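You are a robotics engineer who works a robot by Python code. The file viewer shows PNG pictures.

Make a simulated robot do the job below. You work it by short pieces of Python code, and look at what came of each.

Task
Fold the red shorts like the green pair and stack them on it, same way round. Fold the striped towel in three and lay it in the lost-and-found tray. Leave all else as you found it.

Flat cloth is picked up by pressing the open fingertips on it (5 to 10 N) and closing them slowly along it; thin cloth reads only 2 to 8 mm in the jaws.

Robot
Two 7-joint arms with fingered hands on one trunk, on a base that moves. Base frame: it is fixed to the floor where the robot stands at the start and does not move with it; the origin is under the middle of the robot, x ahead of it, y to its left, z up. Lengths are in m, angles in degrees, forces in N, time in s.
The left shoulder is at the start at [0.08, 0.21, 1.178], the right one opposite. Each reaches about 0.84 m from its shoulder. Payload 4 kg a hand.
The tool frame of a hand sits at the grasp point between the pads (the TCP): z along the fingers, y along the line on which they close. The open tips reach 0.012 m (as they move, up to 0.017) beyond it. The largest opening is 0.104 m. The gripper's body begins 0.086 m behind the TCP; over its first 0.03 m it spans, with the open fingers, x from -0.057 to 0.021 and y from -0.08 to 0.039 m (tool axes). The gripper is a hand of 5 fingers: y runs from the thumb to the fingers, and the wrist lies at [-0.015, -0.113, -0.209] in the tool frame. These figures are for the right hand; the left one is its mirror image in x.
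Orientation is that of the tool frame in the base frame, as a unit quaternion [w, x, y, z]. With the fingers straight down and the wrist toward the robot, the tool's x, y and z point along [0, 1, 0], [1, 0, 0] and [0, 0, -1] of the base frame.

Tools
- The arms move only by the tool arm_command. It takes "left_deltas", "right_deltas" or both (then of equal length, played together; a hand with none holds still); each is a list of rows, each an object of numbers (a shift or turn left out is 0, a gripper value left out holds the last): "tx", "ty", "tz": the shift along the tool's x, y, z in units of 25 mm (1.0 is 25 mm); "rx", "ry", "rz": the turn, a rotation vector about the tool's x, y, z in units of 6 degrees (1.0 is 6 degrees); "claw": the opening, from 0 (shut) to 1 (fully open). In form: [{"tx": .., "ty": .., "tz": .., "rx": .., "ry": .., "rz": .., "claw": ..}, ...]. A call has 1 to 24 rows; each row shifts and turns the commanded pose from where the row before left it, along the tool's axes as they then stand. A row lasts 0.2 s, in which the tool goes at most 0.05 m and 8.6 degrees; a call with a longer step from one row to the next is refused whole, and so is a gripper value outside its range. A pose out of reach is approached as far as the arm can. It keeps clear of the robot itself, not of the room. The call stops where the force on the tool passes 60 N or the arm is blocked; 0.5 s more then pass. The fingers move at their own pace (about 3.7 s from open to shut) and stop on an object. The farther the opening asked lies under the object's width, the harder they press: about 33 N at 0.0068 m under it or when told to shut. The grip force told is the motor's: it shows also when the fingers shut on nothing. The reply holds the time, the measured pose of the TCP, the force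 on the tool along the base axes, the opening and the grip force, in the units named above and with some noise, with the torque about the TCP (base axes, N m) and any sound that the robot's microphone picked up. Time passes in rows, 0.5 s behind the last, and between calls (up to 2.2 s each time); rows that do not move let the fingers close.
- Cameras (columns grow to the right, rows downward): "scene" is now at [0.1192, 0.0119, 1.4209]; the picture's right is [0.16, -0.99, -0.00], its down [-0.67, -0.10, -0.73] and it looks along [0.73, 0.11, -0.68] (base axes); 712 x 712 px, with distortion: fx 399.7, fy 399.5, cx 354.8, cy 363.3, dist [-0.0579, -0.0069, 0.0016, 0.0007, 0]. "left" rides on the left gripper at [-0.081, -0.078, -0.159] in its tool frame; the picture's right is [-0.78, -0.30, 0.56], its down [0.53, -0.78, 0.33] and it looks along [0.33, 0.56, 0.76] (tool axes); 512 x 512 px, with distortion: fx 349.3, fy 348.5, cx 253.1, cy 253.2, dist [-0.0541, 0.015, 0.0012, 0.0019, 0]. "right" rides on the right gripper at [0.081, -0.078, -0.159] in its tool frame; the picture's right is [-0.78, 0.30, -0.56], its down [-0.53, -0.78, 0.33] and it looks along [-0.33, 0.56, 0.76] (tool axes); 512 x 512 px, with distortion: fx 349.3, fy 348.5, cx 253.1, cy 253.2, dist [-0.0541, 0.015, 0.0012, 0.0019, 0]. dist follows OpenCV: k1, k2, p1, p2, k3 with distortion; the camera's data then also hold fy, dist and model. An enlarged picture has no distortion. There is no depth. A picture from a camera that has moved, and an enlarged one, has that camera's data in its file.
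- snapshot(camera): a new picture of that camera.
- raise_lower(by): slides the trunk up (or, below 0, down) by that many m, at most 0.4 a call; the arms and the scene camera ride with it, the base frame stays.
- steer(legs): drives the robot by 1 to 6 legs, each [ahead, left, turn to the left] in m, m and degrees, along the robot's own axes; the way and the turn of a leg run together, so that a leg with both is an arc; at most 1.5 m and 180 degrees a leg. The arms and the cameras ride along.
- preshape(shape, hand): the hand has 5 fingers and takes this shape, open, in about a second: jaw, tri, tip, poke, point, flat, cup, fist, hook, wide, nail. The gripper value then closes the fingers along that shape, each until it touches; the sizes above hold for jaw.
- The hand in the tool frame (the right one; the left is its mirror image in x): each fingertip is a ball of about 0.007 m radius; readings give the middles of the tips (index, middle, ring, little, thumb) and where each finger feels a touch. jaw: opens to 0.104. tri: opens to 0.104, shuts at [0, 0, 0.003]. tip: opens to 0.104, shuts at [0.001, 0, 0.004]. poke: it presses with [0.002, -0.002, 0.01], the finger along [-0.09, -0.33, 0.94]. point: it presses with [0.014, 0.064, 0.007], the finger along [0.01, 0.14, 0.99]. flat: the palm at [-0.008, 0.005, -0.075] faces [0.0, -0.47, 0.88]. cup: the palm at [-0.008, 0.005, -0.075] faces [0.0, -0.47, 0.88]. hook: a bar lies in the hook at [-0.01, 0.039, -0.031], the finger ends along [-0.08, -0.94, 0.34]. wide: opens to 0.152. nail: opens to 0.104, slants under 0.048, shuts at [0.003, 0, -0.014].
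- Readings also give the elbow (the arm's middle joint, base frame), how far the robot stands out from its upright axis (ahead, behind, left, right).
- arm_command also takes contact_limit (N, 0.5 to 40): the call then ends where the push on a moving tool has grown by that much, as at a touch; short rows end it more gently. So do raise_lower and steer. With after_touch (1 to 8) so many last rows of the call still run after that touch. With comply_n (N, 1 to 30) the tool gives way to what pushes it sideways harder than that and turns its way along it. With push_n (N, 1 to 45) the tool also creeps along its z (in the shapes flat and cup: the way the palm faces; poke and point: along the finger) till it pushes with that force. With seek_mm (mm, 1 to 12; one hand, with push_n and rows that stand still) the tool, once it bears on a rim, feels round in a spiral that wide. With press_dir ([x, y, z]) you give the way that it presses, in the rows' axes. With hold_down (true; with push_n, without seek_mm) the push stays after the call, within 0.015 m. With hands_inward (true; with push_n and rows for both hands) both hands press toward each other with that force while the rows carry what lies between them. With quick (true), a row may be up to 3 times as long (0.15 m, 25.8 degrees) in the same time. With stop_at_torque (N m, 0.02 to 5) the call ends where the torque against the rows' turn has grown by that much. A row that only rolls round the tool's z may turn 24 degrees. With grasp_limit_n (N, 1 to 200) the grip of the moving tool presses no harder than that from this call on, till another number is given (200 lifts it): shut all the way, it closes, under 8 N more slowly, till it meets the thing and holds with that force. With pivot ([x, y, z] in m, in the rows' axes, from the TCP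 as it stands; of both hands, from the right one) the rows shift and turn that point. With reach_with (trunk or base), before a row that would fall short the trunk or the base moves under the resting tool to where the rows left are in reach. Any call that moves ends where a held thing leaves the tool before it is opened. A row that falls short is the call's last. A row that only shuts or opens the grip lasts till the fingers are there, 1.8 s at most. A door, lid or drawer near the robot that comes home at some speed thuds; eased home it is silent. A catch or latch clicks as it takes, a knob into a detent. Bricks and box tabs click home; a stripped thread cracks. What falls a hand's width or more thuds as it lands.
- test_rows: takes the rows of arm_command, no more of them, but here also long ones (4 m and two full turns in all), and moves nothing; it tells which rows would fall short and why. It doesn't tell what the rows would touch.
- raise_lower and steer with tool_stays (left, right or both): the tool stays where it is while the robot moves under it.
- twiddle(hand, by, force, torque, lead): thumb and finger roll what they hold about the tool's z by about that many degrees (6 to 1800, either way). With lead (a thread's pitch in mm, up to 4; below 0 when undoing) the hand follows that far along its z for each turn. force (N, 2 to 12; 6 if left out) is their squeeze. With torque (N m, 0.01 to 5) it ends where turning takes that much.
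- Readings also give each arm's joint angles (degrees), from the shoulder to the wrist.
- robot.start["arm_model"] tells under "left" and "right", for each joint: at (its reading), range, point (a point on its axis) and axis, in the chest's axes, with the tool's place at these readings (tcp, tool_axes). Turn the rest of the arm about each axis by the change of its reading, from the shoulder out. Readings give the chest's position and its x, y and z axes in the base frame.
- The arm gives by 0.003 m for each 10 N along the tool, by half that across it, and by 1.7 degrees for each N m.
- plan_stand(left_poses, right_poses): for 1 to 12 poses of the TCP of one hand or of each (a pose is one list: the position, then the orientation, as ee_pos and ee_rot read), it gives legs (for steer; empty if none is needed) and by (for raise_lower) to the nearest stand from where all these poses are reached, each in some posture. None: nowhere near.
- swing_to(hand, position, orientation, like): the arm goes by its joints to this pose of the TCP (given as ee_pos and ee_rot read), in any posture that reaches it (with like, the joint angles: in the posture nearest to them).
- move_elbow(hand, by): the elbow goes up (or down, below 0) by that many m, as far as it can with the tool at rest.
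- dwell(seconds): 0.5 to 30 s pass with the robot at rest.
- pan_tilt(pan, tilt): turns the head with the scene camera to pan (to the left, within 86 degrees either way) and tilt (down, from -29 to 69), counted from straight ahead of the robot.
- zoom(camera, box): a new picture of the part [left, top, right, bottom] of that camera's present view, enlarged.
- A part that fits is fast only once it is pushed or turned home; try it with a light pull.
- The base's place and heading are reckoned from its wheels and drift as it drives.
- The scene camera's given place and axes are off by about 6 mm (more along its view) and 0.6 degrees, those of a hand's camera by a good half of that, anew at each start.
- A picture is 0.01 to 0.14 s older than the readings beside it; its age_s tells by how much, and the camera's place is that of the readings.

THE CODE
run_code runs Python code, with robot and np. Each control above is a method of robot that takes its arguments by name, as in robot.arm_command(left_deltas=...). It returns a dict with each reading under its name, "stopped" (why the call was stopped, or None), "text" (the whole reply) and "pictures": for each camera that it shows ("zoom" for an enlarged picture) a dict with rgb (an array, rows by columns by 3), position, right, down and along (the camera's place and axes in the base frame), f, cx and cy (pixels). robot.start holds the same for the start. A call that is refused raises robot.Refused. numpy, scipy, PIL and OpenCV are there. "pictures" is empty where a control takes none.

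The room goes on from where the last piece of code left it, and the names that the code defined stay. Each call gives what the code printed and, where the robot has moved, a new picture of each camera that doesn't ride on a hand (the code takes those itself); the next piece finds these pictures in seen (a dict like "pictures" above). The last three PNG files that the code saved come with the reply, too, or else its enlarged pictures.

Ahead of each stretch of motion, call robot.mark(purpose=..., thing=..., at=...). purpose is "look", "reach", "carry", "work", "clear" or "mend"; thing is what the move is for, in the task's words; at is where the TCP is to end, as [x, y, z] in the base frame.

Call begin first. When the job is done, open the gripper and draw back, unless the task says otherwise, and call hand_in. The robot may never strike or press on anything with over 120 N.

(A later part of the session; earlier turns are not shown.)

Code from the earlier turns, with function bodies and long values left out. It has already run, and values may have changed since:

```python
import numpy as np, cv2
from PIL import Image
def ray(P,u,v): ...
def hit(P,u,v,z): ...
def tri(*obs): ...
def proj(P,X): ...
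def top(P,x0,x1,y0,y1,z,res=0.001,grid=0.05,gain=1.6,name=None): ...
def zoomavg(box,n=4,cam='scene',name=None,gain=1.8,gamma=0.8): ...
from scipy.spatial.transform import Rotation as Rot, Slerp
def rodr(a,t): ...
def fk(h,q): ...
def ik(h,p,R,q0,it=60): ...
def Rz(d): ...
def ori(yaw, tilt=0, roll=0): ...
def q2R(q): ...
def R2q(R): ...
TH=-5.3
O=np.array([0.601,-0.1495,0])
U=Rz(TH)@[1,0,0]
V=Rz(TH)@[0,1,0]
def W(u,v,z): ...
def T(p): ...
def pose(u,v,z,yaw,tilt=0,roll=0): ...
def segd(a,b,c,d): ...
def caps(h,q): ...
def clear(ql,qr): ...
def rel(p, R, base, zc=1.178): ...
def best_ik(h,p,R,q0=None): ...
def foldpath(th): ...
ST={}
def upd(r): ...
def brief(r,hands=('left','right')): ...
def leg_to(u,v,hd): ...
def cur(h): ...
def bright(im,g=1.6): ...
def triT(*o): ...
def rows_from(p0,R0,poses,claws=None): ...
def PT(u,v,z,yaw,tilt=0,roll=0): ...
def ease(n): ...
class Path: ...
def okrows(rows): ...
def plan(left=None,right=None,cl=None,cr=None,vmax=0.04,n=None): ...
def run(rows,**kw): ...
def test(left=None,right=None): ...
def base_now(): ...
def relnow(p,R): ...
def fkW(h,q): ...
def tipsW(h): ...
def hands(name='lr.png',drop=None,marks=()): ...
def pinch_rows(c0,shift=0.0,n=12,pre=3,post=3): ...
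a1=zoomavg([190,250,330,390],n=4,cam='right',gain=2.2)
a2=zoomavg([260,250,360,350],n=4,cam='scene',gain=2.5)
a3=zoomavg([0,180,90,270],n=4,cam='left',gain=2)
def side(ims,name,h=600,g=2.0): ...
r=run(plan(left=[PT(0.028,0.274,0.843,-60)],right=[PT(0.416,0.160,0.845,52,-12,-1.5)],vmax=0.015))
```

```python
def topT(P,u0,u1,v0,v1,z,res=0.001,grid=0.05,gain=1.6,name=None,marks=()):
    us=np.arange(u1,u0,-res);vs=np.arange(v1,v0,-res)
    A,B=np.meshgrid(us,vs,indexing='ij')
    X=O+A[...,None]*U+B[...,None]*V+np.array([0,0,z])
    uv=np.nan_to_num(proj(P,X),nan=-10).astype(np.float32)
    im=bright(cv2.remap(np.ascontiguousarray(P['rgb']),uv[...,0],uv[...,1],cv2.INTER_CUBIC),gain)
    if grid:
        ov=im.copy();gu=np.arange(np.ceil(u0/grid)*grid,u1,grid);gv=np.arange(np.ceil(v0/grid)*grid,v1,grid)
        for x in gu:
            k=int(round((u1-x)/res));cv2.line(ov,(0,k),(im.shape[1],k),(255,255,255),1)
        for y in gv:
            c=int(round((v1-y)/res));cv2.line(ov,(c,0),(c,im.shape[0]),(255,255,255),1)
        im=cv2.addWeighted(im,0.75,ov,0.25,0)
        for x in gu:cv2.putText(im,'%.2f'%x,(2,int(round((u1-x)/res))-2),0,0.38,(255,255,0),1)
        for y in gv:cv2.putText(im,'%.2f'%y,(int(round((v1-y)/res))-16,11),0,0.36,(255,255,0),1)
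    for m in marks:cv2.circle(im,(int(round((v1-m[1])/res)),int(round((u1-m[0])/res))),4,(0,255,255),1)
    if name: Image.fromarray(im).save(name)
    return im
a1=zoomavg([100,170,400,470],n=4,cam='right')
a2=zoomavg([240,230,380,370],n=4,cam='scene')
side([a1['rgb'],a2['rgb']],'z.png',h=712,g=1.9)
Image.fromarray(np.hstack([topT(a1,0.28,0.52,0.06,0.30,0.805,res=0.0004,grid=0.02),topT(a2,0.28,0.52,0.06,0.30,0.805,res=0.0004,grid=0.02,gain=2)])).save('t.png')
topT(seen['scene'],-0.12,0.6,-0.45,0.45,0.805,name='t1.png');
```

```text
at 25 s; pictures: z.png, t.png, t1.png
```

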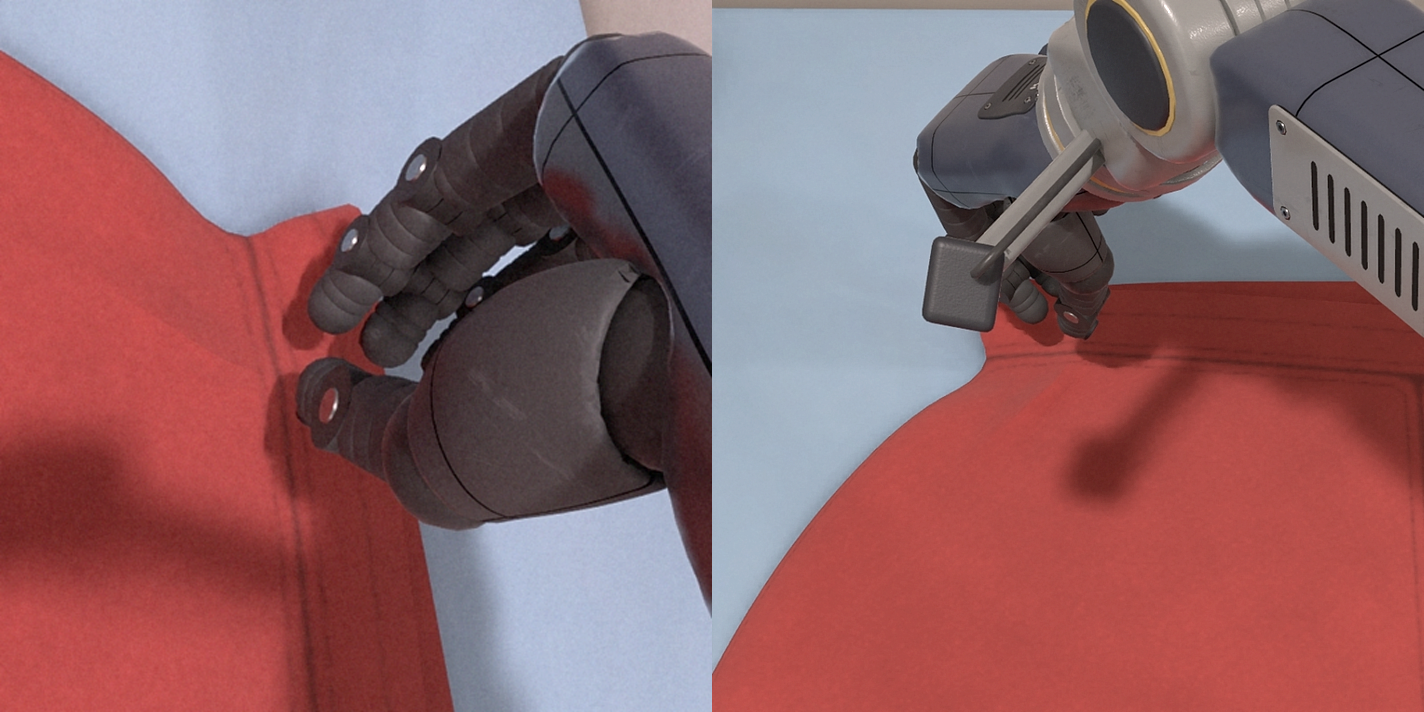

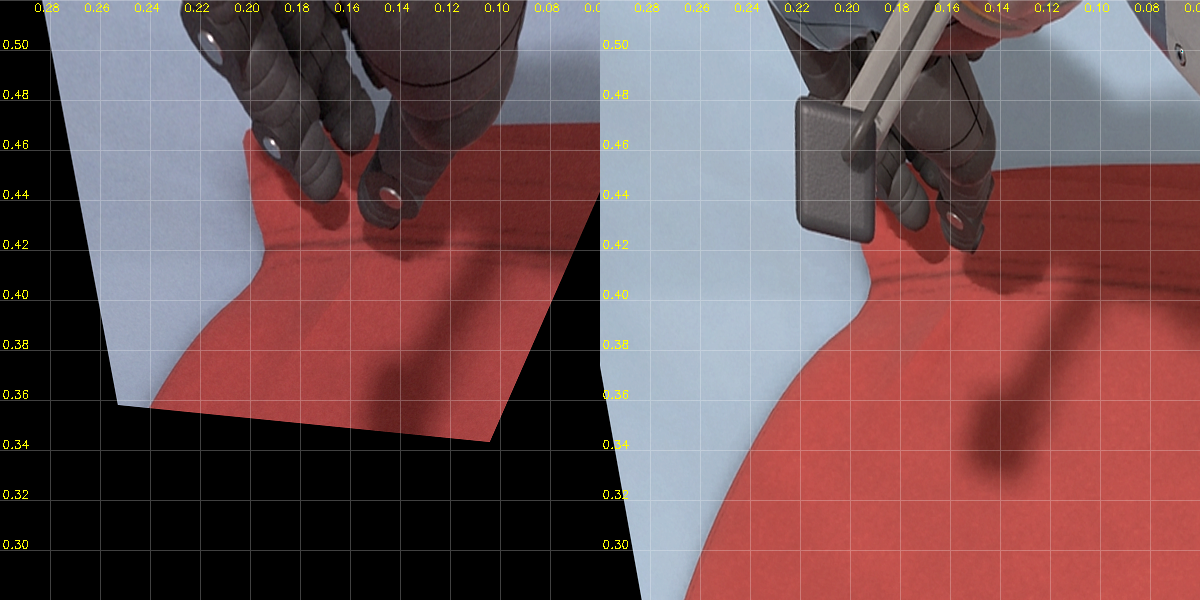

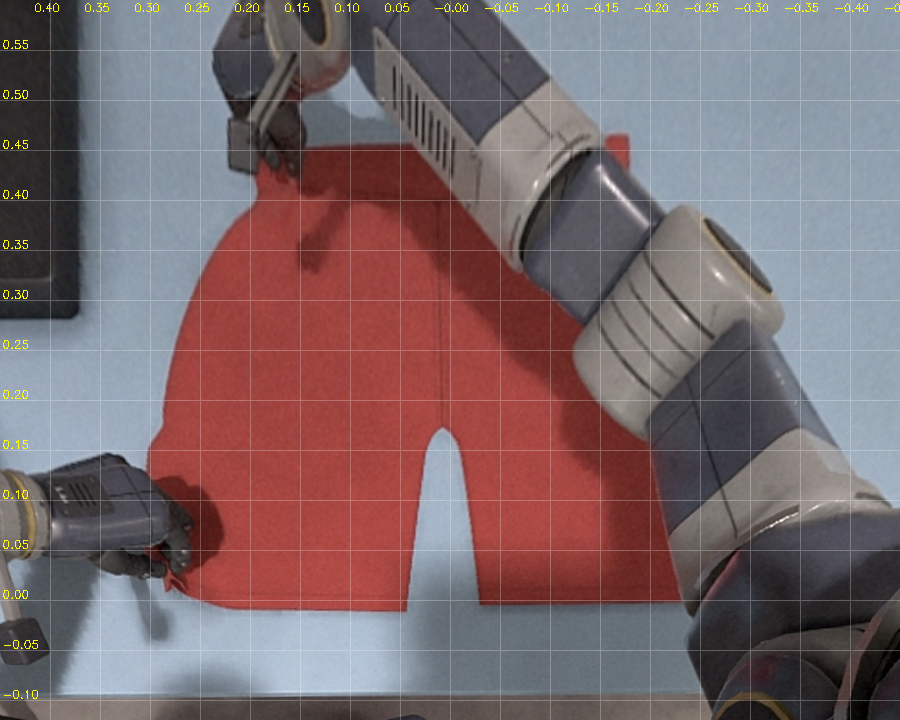

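```python
robot.mark(purpose='mend',thing='red shorts: pinch the left waist corner again',at=W(0.398,0.147,0.814).tolist())
rows=plan(right=[PT(0.400,0.149,0.838,50,-4),PT(0.398,0.147,0.822,50,-4)],cr=0.70,vmax=0.01,n=11)
rows['left_deltas']=[dict(claw=0.0) for x in rows['right_deltas']]
r=run(rows);brief(r)
r=upd(robot.arm_command(right_deltas=[dict(claw=0.70)]*6,push_n=8));brief(r,['right'])
print(r['right_fingertips'])
L3,R3=hands()
```

```text
t 27.6 stopped: None base [0.3093, -0.0719, 6.9] chest z 1.1775
  left T [0.0275, 0.2742, 0.8415] F [0.0, -2.2, -3.0] w 0.0019 g 33.0 q [77.9, 47.7, -95.1, 113.5, 72.1, -73.2, -40.4] elb [-0.28, 0.5, 0.98]
  right T [0.3981, 0.1472, 0.8217] F [-0.5, -0.4, 1.7] w 0.0732 g 0.1 q [6.8, 62.8, -54.4, 38.3, 53.4, -50.7, -17.9] elb [0.09, -0.13, 1.03]
  > left joints allow a turn about the tool's z of: [180.0, -190.0]
  > right joints allow a turn about the tool's z of: [80.0, -30.0]
t 29.0 stopped: None base [0.3093, -0.0719, 6.9] chest z 1.1777
  right T [0.3984, 0.1474, 0.8141] F [-2.4, 0.9, 5.8] w 0.0732 g 0.0 q [6.4, 62.2, -54.1, 37.1, 53.5, -49.3, -18.9] elb [0.09, -0.13, 1.03]
  > left_mean force: [-0.05, -2.18, -2.97]
  > right_mean force: [-1.23, 0.71, 2.43]
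  > right joints allow a turn about the tool's z of: [80.0, -20.0]
[[0.0061, 0.0438, 0.0038], [-0.0115, 0.0422, 0.0041], [-0.0283, 0.0434, 0.0011], [-0.0422, 0.0428, -0.0124], [0.0003, -0.0449, 0.0032]]
at 29 s; pictures: scene, lr.png
```

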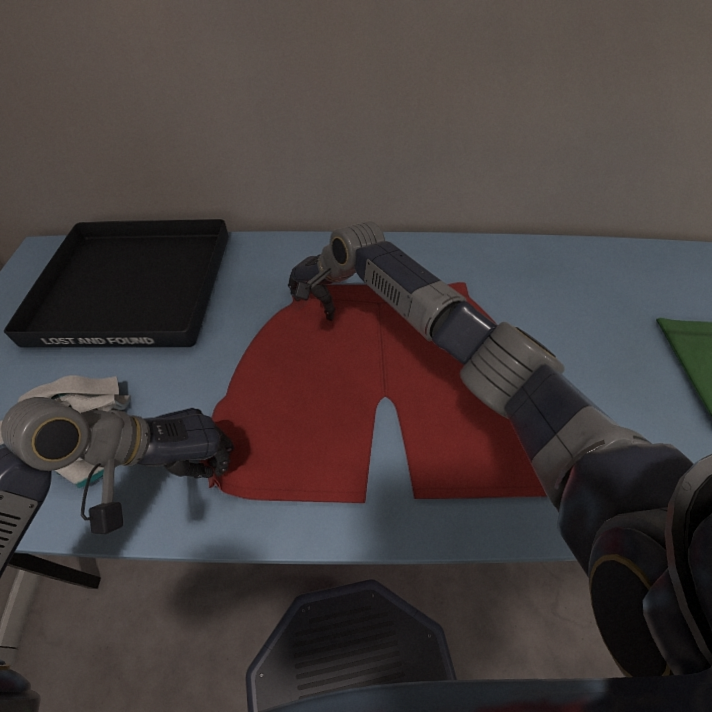

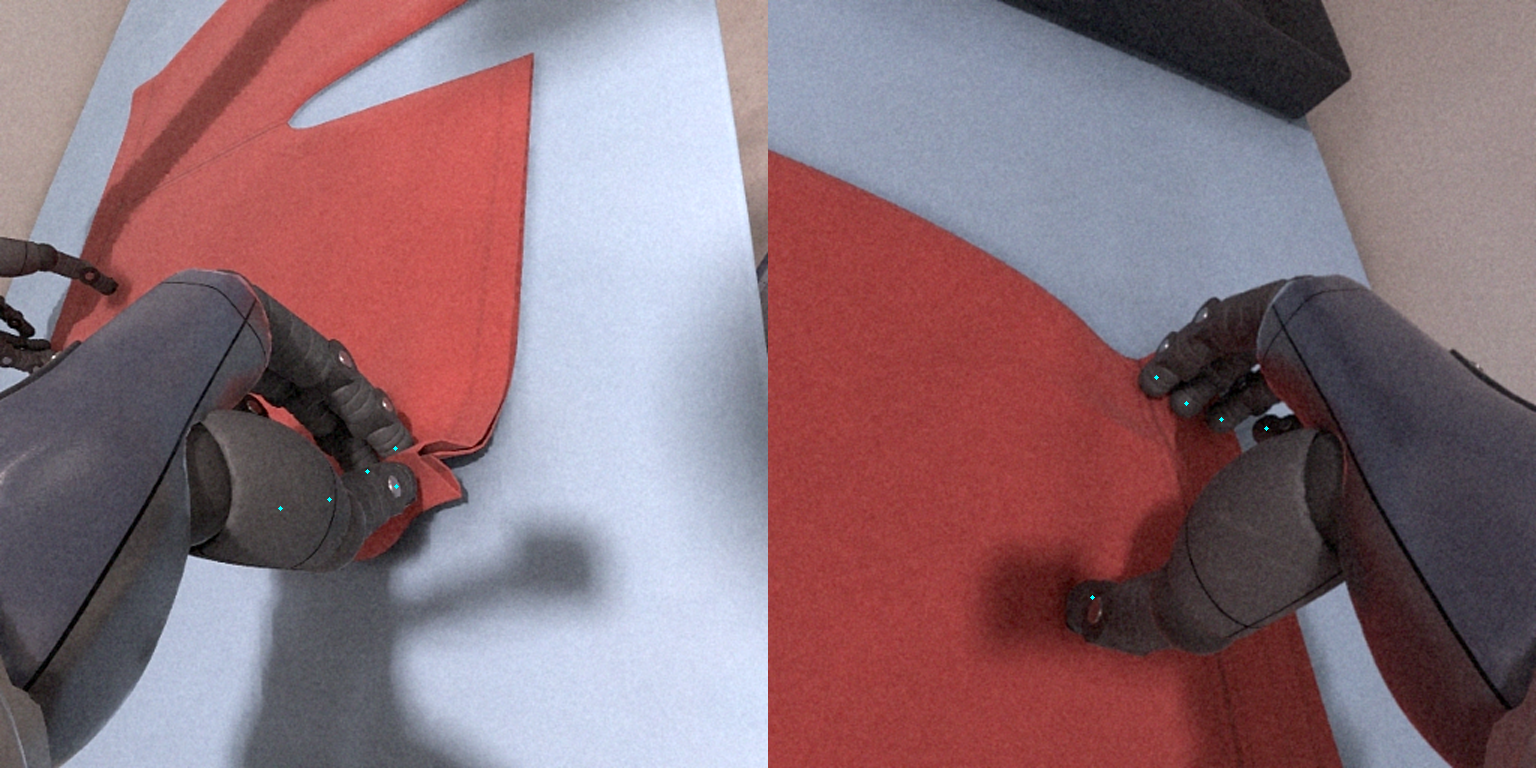

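```python
rows=[dict(claw=0.70)]*2+[dict(ty=-0.008/0.025/14,claw=float(c)) for c in np.linspace(0.70,0.18,15)[1:]]
r=upd(robot.arm_command(right_deltas=rows,push_n=8));brief(r,['right'])
print(r['right_fingertips'])
a1=zoomavg([100,170,400,470],n=2,cam='right')
a3=zoomavg([0,160,110,270],n=2,cam='left',gain=2)
side([a1['rgb'],a3['rgb']],'z.png',h=712,g=1.7)
```

```text
t 35.3 stopped: None base [0.3093, -0.0719, 6.9] chest z 1.1777
  right T [0.3947, 0.1427, 0.8134] F [-1.3, 3.2, 9.8] w 0.0151 g 2.6 q [8.1, 60.9, -54.4, 39.9, 52.7, -49.6, -18.2] elb [0.08, -0.14, 1.02]
  > right joints allow a turn about the tool's z of: [90.0, -30.0]
[[0.0057, 0.0124, 0.0035], [-0.0112, 0.0146, 0.0027], [-0.0278, 0.0119, 0.0], [-0.0432, 0.0134, -0.0124], [0.0015, -0.0084, 0.0006]]
at 36 s; pictures: scene, z.png
```

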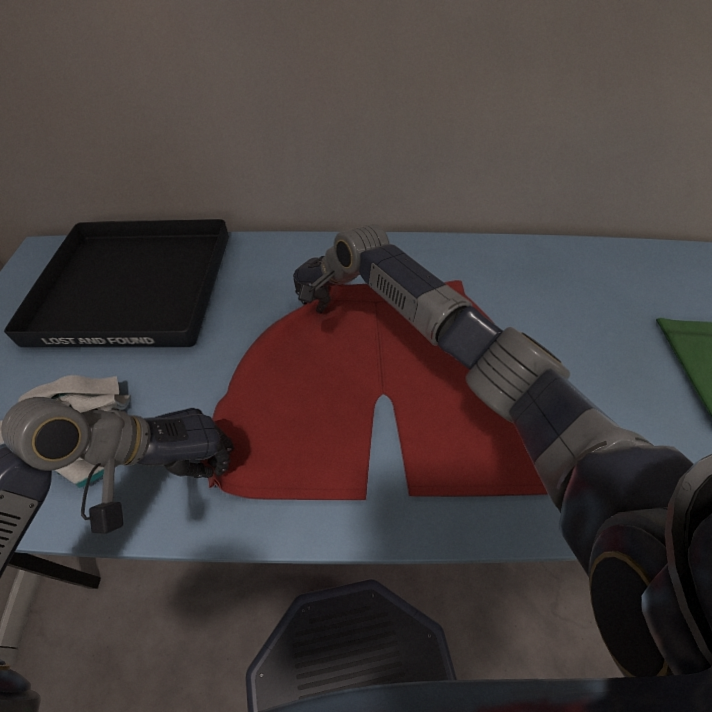

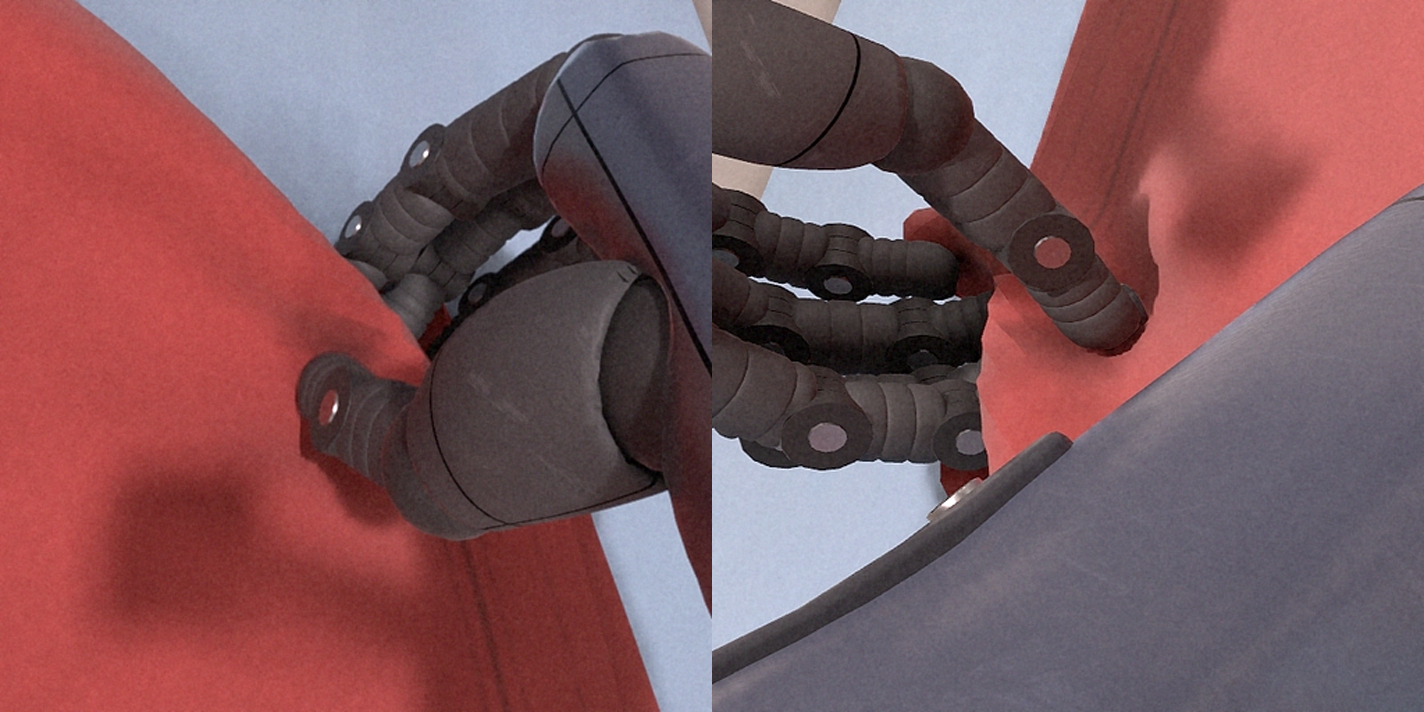

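```python
r=upd(robot.arm_command(right_deltas=[dict(claw=c) for c in (0.13,0.08,0.0,0.0,0.0)],push_n=6));brief(r,['right'])
if r['stopped']: r=upd(robot.arm_command(right_deltas=[dict(claw=0.0)]));brief(r,['right'])
robot.mark(purpose='work',thing='red shorts: fold the left half over the right',at=W(0.395,0.135,0.845).tolist())
r=run(plan(right=[PT(0.395,0.136,0.845,50,-4)],cr=0.0,vmax=0.015));brief(r)
print(r['right_fingertips'])
L3,R3=hands()
topT(robot.snapshot(camera='scene')['pictures']['scene'],-0.12,0.6,-0.45,0.45,0.805,name='t1.png');
```

```text
t 37.3 stopped: None base [0.3093, -0.072, 6.9] chest z 1.1776
  right T [0.394, 0.1406, 0.814] F [-1.4, 0.5, 7.3] w 0.0057 g 32.9 q [8.3, 60.9, -54.4, 40.3, 52.4, -50.1, -17.9] elb [0.08, -0.14, 1.02]
  > left_mean force: [0.39, -2.16, -3.12]
  > right_mean force: [-1.83, 2.15, 7.04]
  > right joints allow a turn about the tool's z of: [90.0, -30.0]
t 38.6 stopped: None base [0.3092, -0.0719, 6.9] chest z 1.1776
  left T [0.0276, 0.274, 0.8417] F [0.6, -2.2, -2.8] w 0.0019 g 33.0 q [77.8, 47.7, -95.0, 113.5, 72.1, -73.2, -40.4] elb [-0.28, 0.5, 0.98]
  right T [0.3941, 0.1356, 0.8418] F [-0.6, 2.0, -0.3] w 0.0027 g 32.7 q [9.2, 63.3, -53.9, 42.7, 52.4, -55.5, -17.1] elb [0.09, -0.14, 1.03]
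  > right joints allow a turn about the tool's z of: [90.0, -30.0]
[[0.008, 0.0101, 0.004], [-0.0096, 0.0114, 0.0034], [-0.0276, 0.0055, 0.0013], [-0.0431, 0.0064, -0.0128], [0.0012, -0.0004, -0.0003]]
at 39 s; pictures: scene, lr.png, t1.png
```

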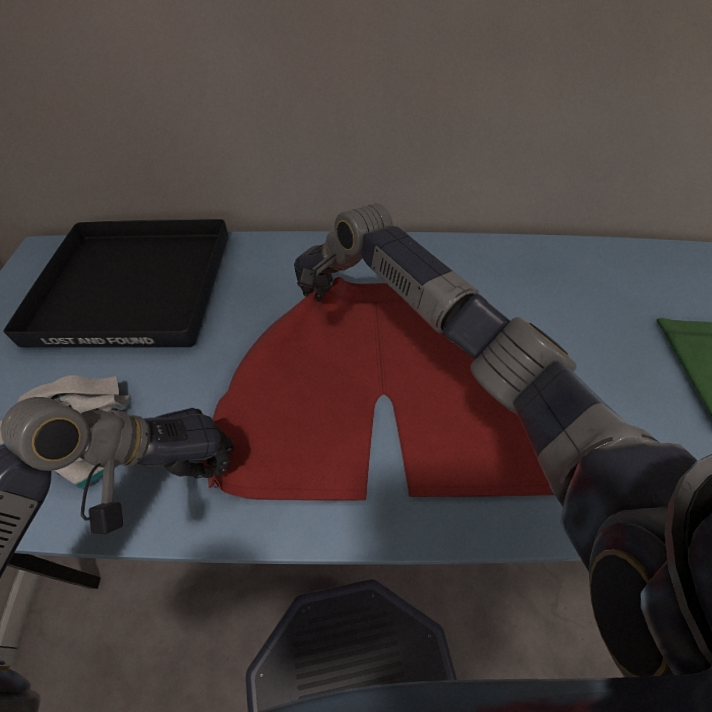

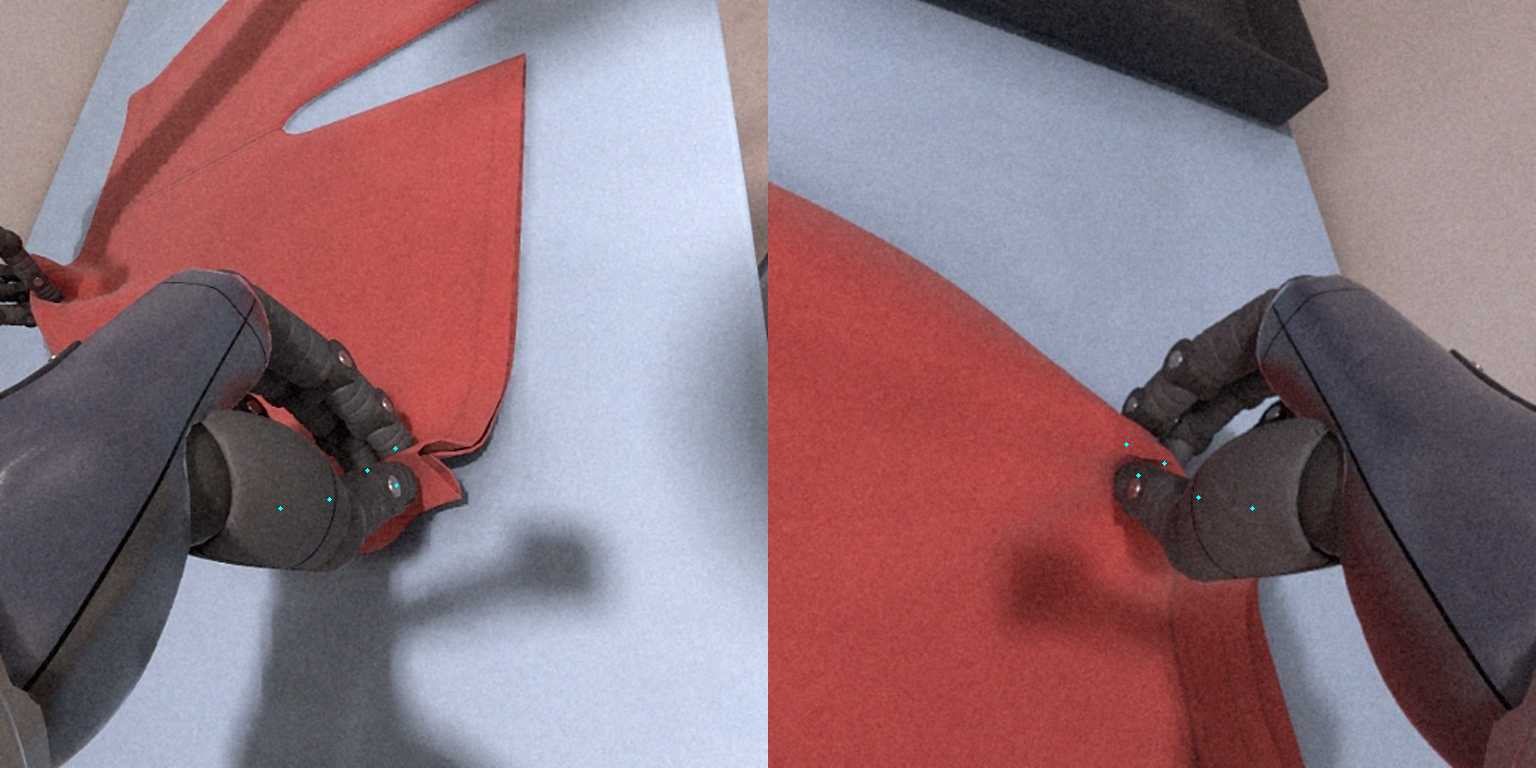

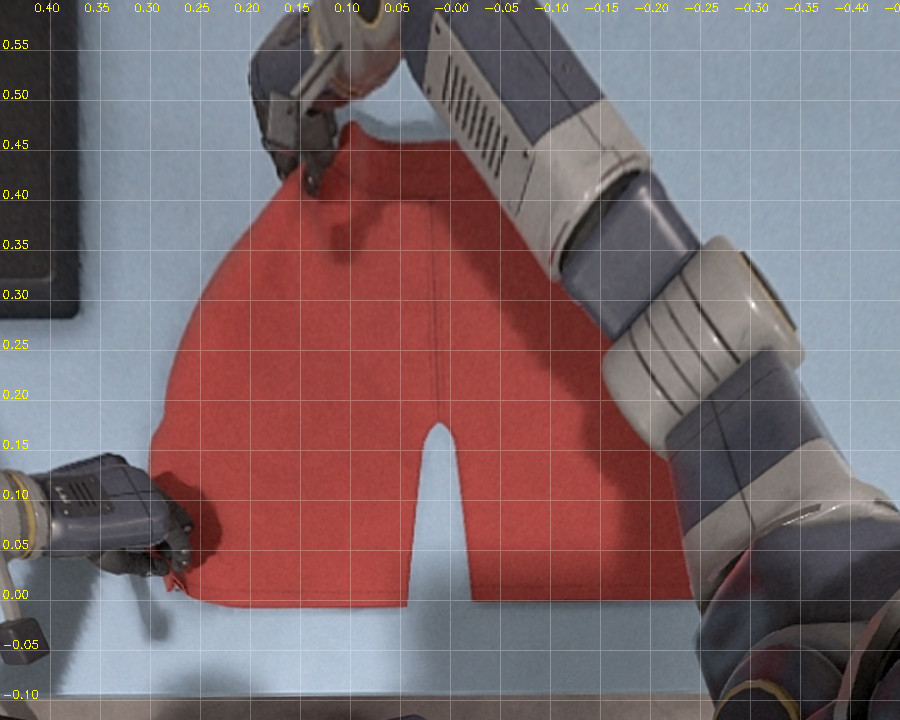

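```python
def hemP(th):
    t=np.radians(th);return (0.028,0.009+0.266*np.cos(t),0.813+0.245*np.sin(t))
def waP(th):
    t=np.radians(th);return (0.394,0.014+0.122*np.cos(t),0.813+0.112*np.sin(t))
for ride,yl in((0,-80),(0.13,-60),(0.13,-80),(0.16,-70)):
    ql=np.array(ST['left_joint angles']);qr=np.array(ST['right_joint angles']);out=[]
    for th,vb in((20,.05),(45,.05),(75,.05),(105,.05-ride),(125,.05-ride),(140,.05-ride),(160,.05-ride),(175,.05-ride)):
        base=(-0.2976,vb,12.2);tw=th if ride==0 else (min(th,58) if th<90 else max(th,122))
        ql,el=ik('left',*rel(W(*hemP(th)),ori(TH-60+(yl+60)*th/180),base),ql);qr,er=ik('right',*rel(W(*waP(tw)),ori(TH+50,-4),base),qr)
        out.append((th,round(max(el,er),3),)+tuple(np.round(clear(ql,qr),3).tolist()))
    print(ride,yl,out,ql.round(),qr.round())
```

```text
0 -80 [(20, np.float64(0.0), 0.213, 0.158), (45, np.float64(0.0), 0.196, 0.124), (75, np.float64(0.0), 0.164, 0.084), (105, np.float64(0.0), 0.055, 0.072), (125, np.float64(0.0), -0.001, 0.097), (140, np.float64(0.0), -0.034, 0.123), (160, np.float64(0.0), -0.057, 0.129), (175, np.float64(0.0), -0.039, 0.118)] [-41.  69. -80.  52.  67. -47.   0.] [ 40.  56. -52.  52.  63. -63. -46.]
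0.13 -60 [(20, np.float64(0.0), 0.214, 0.154), (45, np.float64(0.0), 0.198, 0.117), (75, np.float64(0.0), 0.151, 0.076), (105, np.float64(0.0), 0.144, 0.076), (125, np.float64(0.0), 0.072, 0.06), (140, np.float64(0.0), 0.036, 0.068), (160, np.float64(0.0), 0.014, 0.085), (175, np.float64(0.0), 0.027, 0.092)] [-15.  66. -93.  87.  44. -55.  39.] [ 25.  57. -54.  51.  56. -57. -29.]
0.13 -80 [(20, np.float64(0.0), 0.213, 0.158), (45, np.float64(0.0), 0.196, 0.124), (75, np.float64(0.0), 0.151, 0.084), (105, np.float64(0.0), 0.144, 0.086), (125, np.float64(0.0), 0.072, 0.071), (140, np.float64(0.0), 0.035, 0.074), (160, np.float64(0.0), 0.012, 0.085), (175, np.float64(0.0), 0.024, 0.091)] [-13.  64. -89.  82.  61. -51.   5.] [ 25.  57. -54.  51.  56. -57. -29.]
0.16 -70 [(20, np.float64(0.0), 0.213, 0.156), (45, np.float64(0.0), 0.197, 0.12), (75, np.float64(0.0), 0.151, 0.08), (105, np.float64(0.0), 0.157, 0.086), (125, np.float64(0.0), 0.088, 0.067), (140, np.float64(0.0), 0.051, 0.065), (160, np.float64(0.0), 0.029, 0.073), (175, np.float64(0.0), 0.04, 0.078)] [ -7.  64. -92.  90.  51. -53.  21.] [ 21.  58. -54.  49.  55. -56. -26.]
at 39 s; pictures: none, as the robot has not moved
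```

```python
robot.mark(purpose='work',thing='red shorts: fold the left half over the right',at=W(0.028,-0.257,0.83).tolist())
rows=plan(left=[PT(*hemP(t),-60) for t in (20,35,50,62,70)],right=[PT(*waP(t),50,-4) for t in (25,35,45)],cl=0,cr=0,vmax=0.03)
r=run(rows);brief(r)
L3,R3=hands()
```

```text
t 41.5 stopped: None base [0.3093, -0.0719, 6.9] chest z 1.1775
  left T [0.029, 0.0989, 1.0429] F [0.9, -0.4, -0.5] w 0.0019 g 32.3 q [25.7, 78.9, -63.3, 119.7, 81.4, -83.6, 17.4] elb [-0.05, 0.47, 1.11]
  right T [0.3939, 0.0998, 0.8916] F [0.5, 3.0, 0.4] w 0.0027 g 33.1 q [16.3, 64.5, -52.9, 52.9, 52.3, -62.9, -15.8] elb [0.09, -0.17, 1.04]
  > left joints allow a turn about the tool's z of: [150.0, -100.0]
  > right joints allow a turn about the tool's z of: [100.0, -40.0]
at 42 s; pictures: scene, lr.png
```

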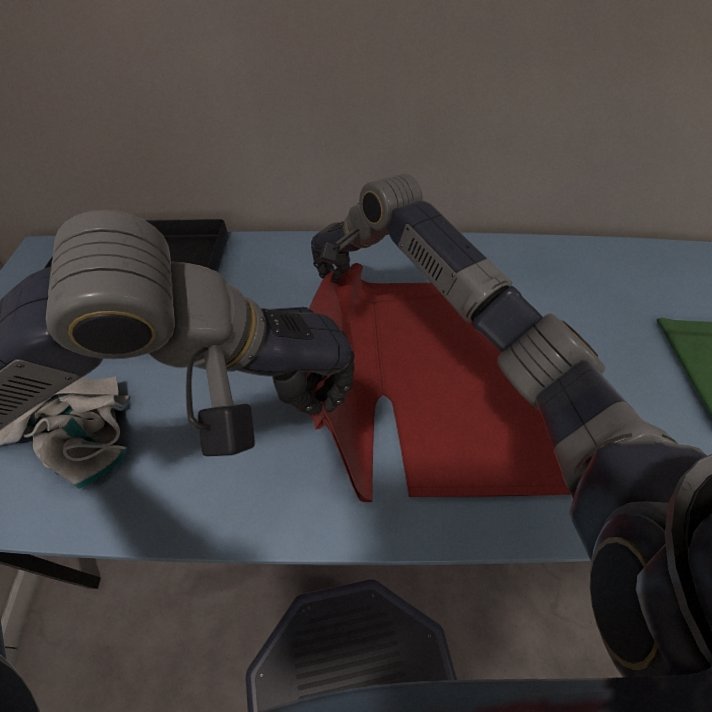

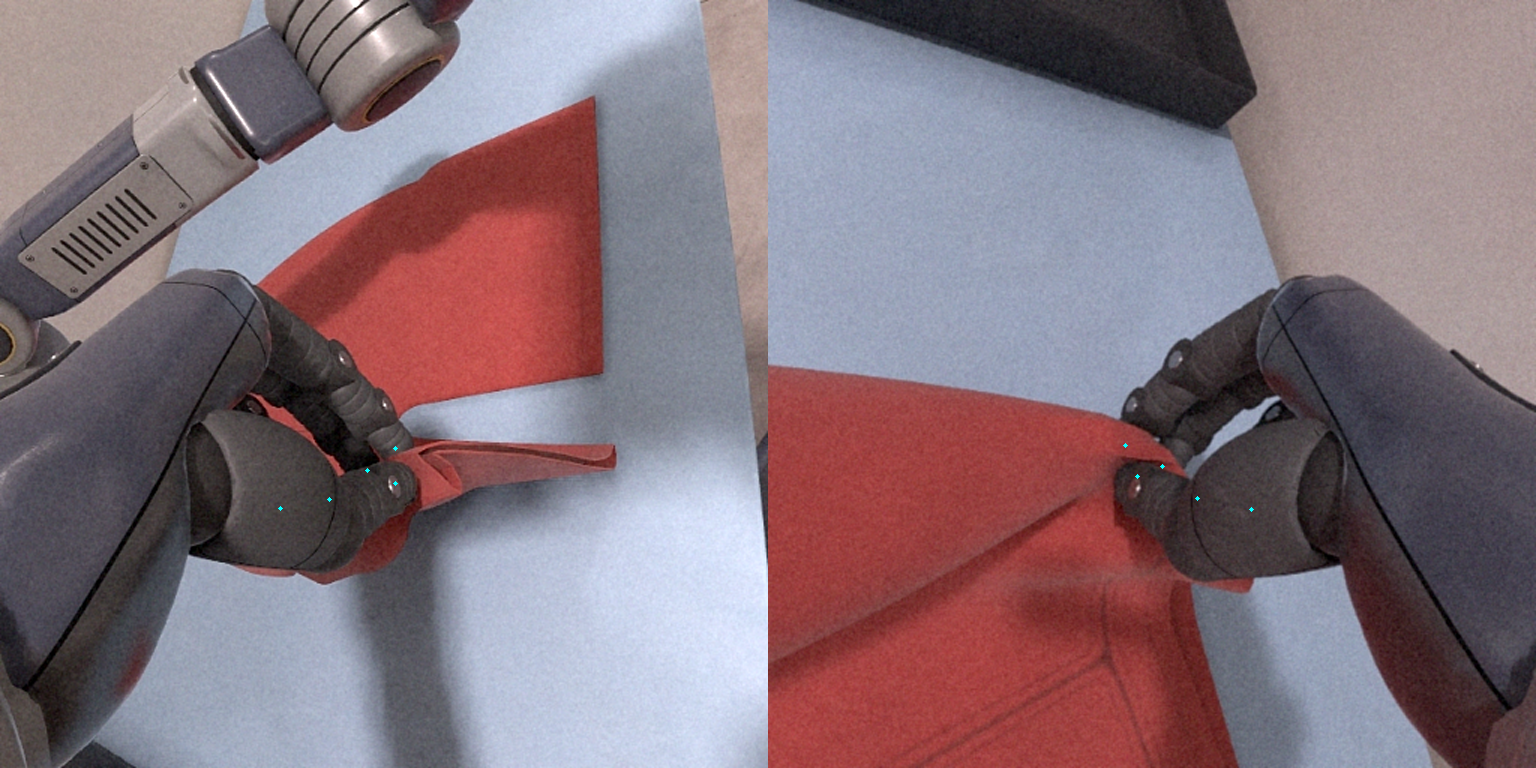

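```python
b=base_now()
r=upd(robot.steer(legs=[leg_to(b[0],b[1]-0.18,b[2])]));brief(r);print(base_now())
L3,R3=hands()
```

```text
t 44.2 stopped: None base [0.2906, -0.2486, 7.2] chest z 1.1775
  left T [0.0281, -0.0745, 1.0426] F [1.4, -1.4, -2.6] w 0.0019 g 32.6 q [25.7, 78.9, -63.3, 119.7, 81.4, -83.6, 17.3] elb [-0.05, 0.29, 1.11]
  right T [0.3932, -0.074, 0.8915] F [-0.2, 1.3, 1.0] w 0.0027 g 33.3 q [16.2, 64.6, -52.8, 52.6, 52.6, -63.0, -16.1] elb [0.09, -0.35, 1.04]
(np.float64(-0.29991902110054), np.float64(-0.1273481479335048), 12.5)
at 44 s; pictures: scene, lr.png
```

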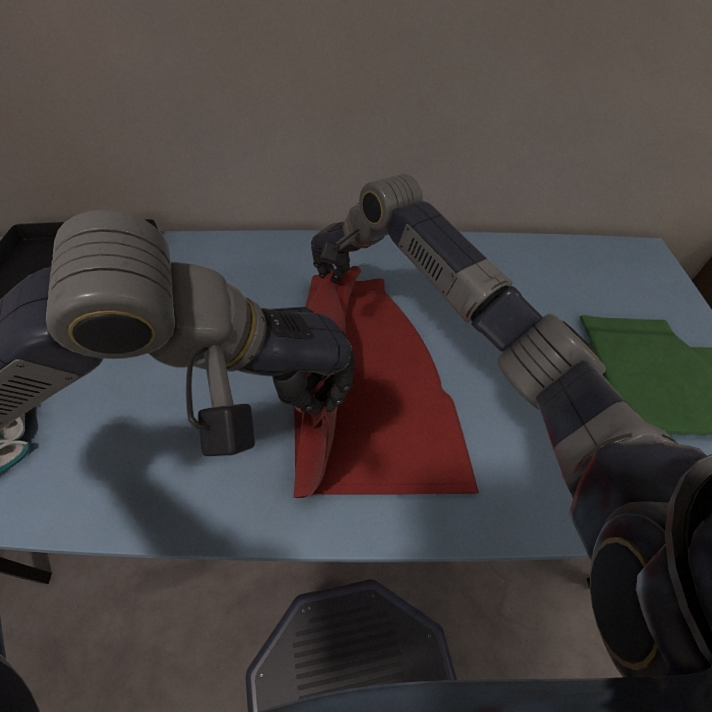

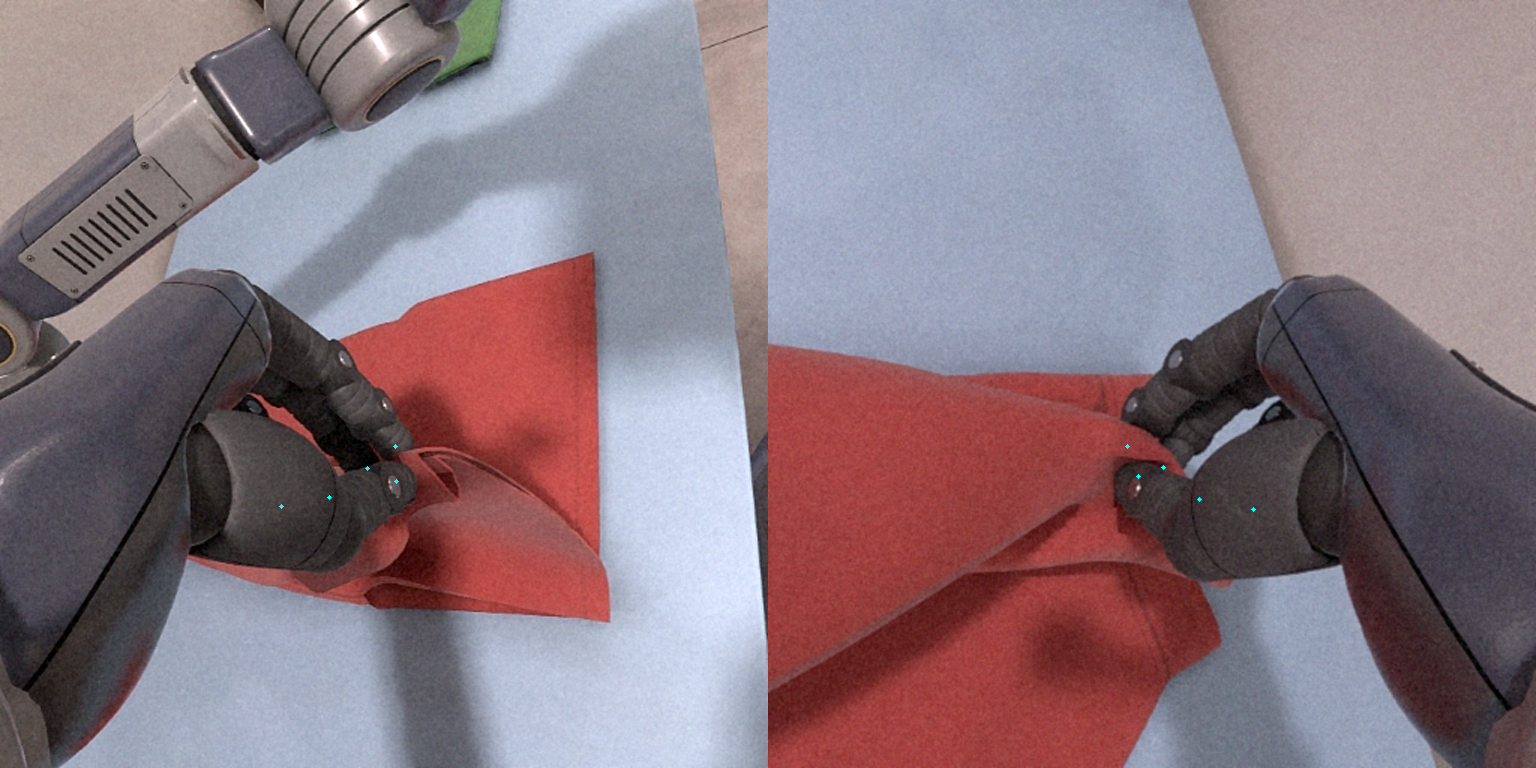

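```python
a2=zoomavg([260,240,520,500],n=2,cam='scene')
Image.fromarray(np.hstack([topT(a2,-0.08,0.56,-0.38,0.1,0.805,res=0.0008),topT(L3,-0.08,0.56,-0.38,0.1,0.805,res=0.0008,gain=1.3),topT(R3,-0.08,0.56,-0.38,0.1,0.805,res=0.0008,gain=1.3)])).save('t.png')
a1=zoomavg([285,230,405,350],n=3,cam='scene',gain=2,name='z.png')
```

```text
at 44 s; pictures: t.png, z.png
```

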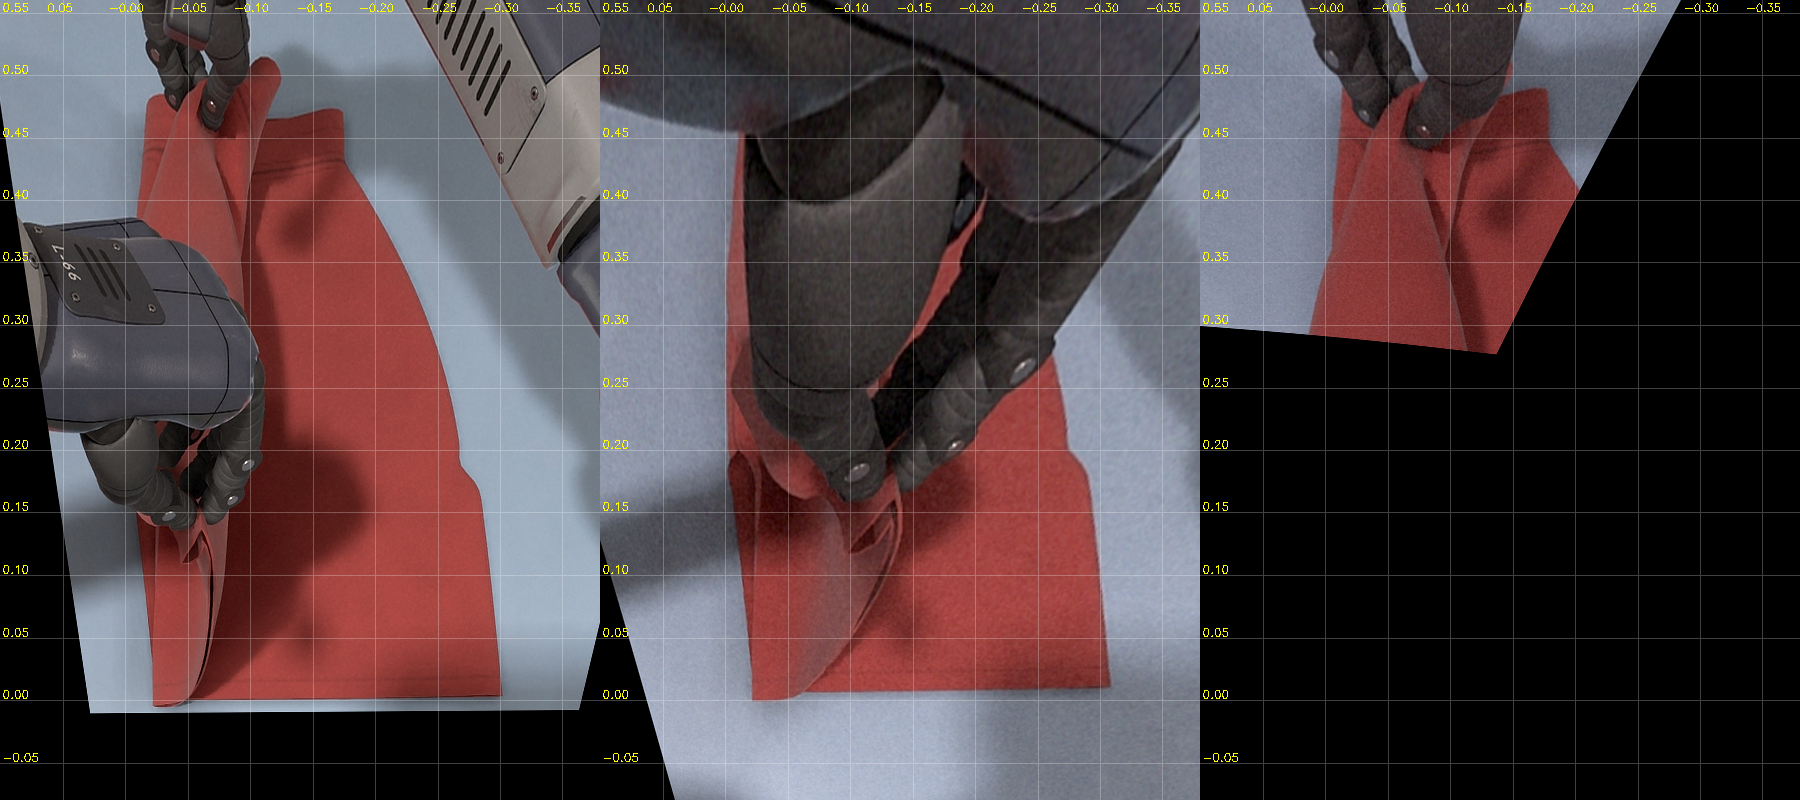

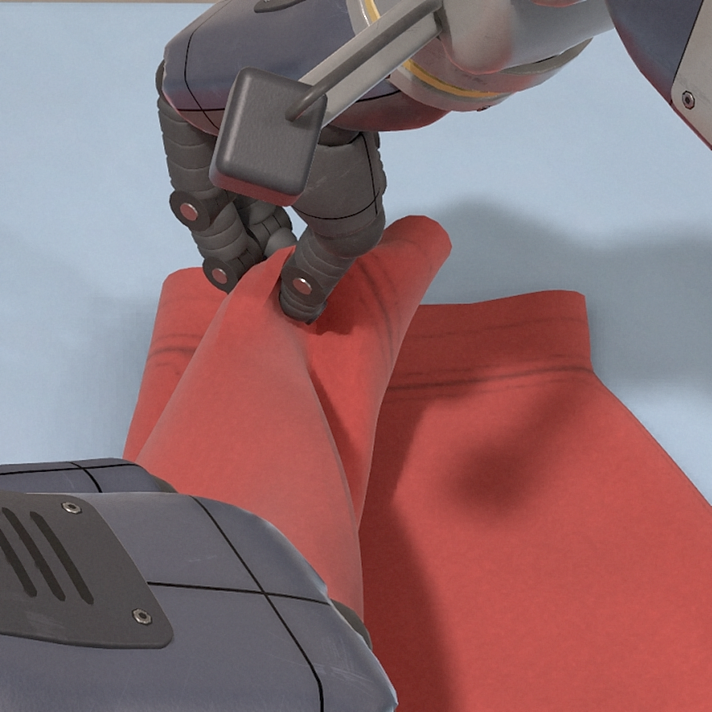

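```python
def Ru(d):return Rot.from_rotvec(U*np.radians(d)).as_matrix()
def Rv(d):return Rot.from_rotvec(V*np.radians(d)).as_matrix()
def PTr(u,v,z,yaw,tilt=0,roll=0,ru=0,rv=0):
    p,R=PT(u,v,z,yaw,tilt,roll);return p,Rv(rv)@Ru(ru)@R
print((Ru(45)@np.array([0,0,-1])).round(2))
left=[PT(0.032,-0.15,0.995,-62),PT(0.036,-0.21,0.93,-66),PT(0.039,-0.245,0.87,-68),PT(0.04,-0.254,0.838,-70)]
right=[PTr(0.393,-0.085,0.882,55,-4,ru=25),PTr(0.392,-0.10,0.848,60,-4,ru=48)]
rows=plan(left=left,right=right,cl=0,cr=0,vmax=0.028)
print(len(rows['left_deltas']));print(robot.test_rows(**rows)['text'])
ql=np.array(ST['left_joint angles']);qr=np.array(ST['right_joint angles'])
pl=Path([cur('left')]+left);pr=Path([cur('right')]+right)
for s in (0.25,0.5,0.75,1):
    ql,e1=ik('left',*relnow(*pl(s)),ql);qr,e2=ik('right',*relnow(*pr(s)),qr)
    print(s,round(e1,3),round(e2,3),np.round(clear(ql,qr),3),T(fkW('right',qr)[2][5]).round(3),T(fkW('right',qr)[2][3]).round(3))
```

```text
[ 0.07  0.7  -0.71]
12
every row is in reach
left fingertips at the last pose, as now bent (base frame): [[0.615, -0.418, 0.833], [0.629, -0.412, 0.834], [0.645, -0.403, 0.838], [0.66, -0.401, 0.85], [0.616, -0.403, 0.836]]
right fingertips at the last pose, as now bent (base frame): [[0.981, -0.273, 0.854], [0.997, -0.28, 0.849], [1.008, -0.295, 0.842], [1.019, -0.311, 0.847], [0.981, -0.285, 0.848]]
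0.25 0.0 0.0 [0.12  0.067] [ 0.323 -0.21   1.075] [ 0.071 -0.361  1.012]
0.5 0.0 0.0 [0.082 0.066] [ 0.328 -0.255  1.036] [ 0.053 -0.367  0.99 ]
0.75 0.0 0.0 [0.044 0.074] [ 0.331 -0.292  0.983] [ 0.038 -0.361  0.972]
1 0.0 0.0 [0.013 0.084] [ 0.336 -0.322  0.915] [ 0.041 -0.345  0.971]
at 44 s; pictures: scene
```

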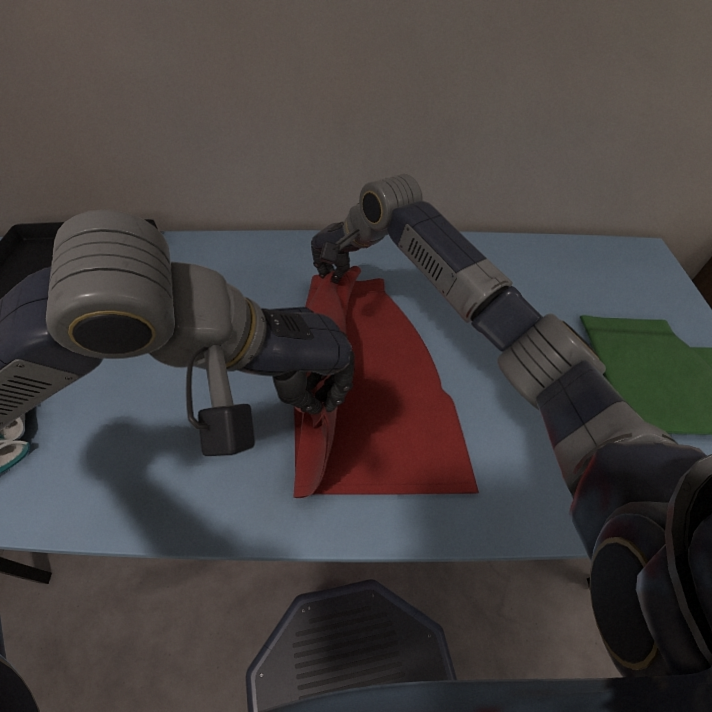

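```python
left=[PT(0.032,-0.15,0.995,-62),PT(0.036,-0.21,0.93,-66),PTr(0.039,-0.245,0.87,-68,ru=-4),PTr(0.04,-0.254,0.835,-70,ru=-6)]
right=[PTr(0.393,-0.088,0.878,58,-4,ru=10)]
r=run(plan(left=left,right=right,cl=0,cr=0,vmax=0.028));brief(r)
print(np.round(clear(r['left_joint angles'],r['right_joint angles']),3))
L3,R3=hands()
```

```text
t 48.0 stopped: None base [0.2906, -0.2485, 7.2] chest z 1.1779
  left T [0.0398, -0.2537, 0.835] F [-0.4, -2.1, 0.5] w 0.0019 g 32.5 q [1.1, 57.2, -90.8, 93.4, 50.2, -49.0, 13.0] elb [-0.02, 0.18, 1.02]
  right T [0.3928, -0.0878, 0.8783] F [-1.4, 2.3, -2.1] w 0.0027 g 33.3 q [20.6, 59.3, -46.8, 51.2, 65.2, -59.7, -35.9] elb [0.07, -0.36, 1.01]
  > left joints allow a turn about the tool's z of: [90.0, -90.0]
  > right joints allow a turn about the tool's z of: [130.0, -40.0]
[0.06  0.078]
at 48 s; pictures: scene, lr.png
```

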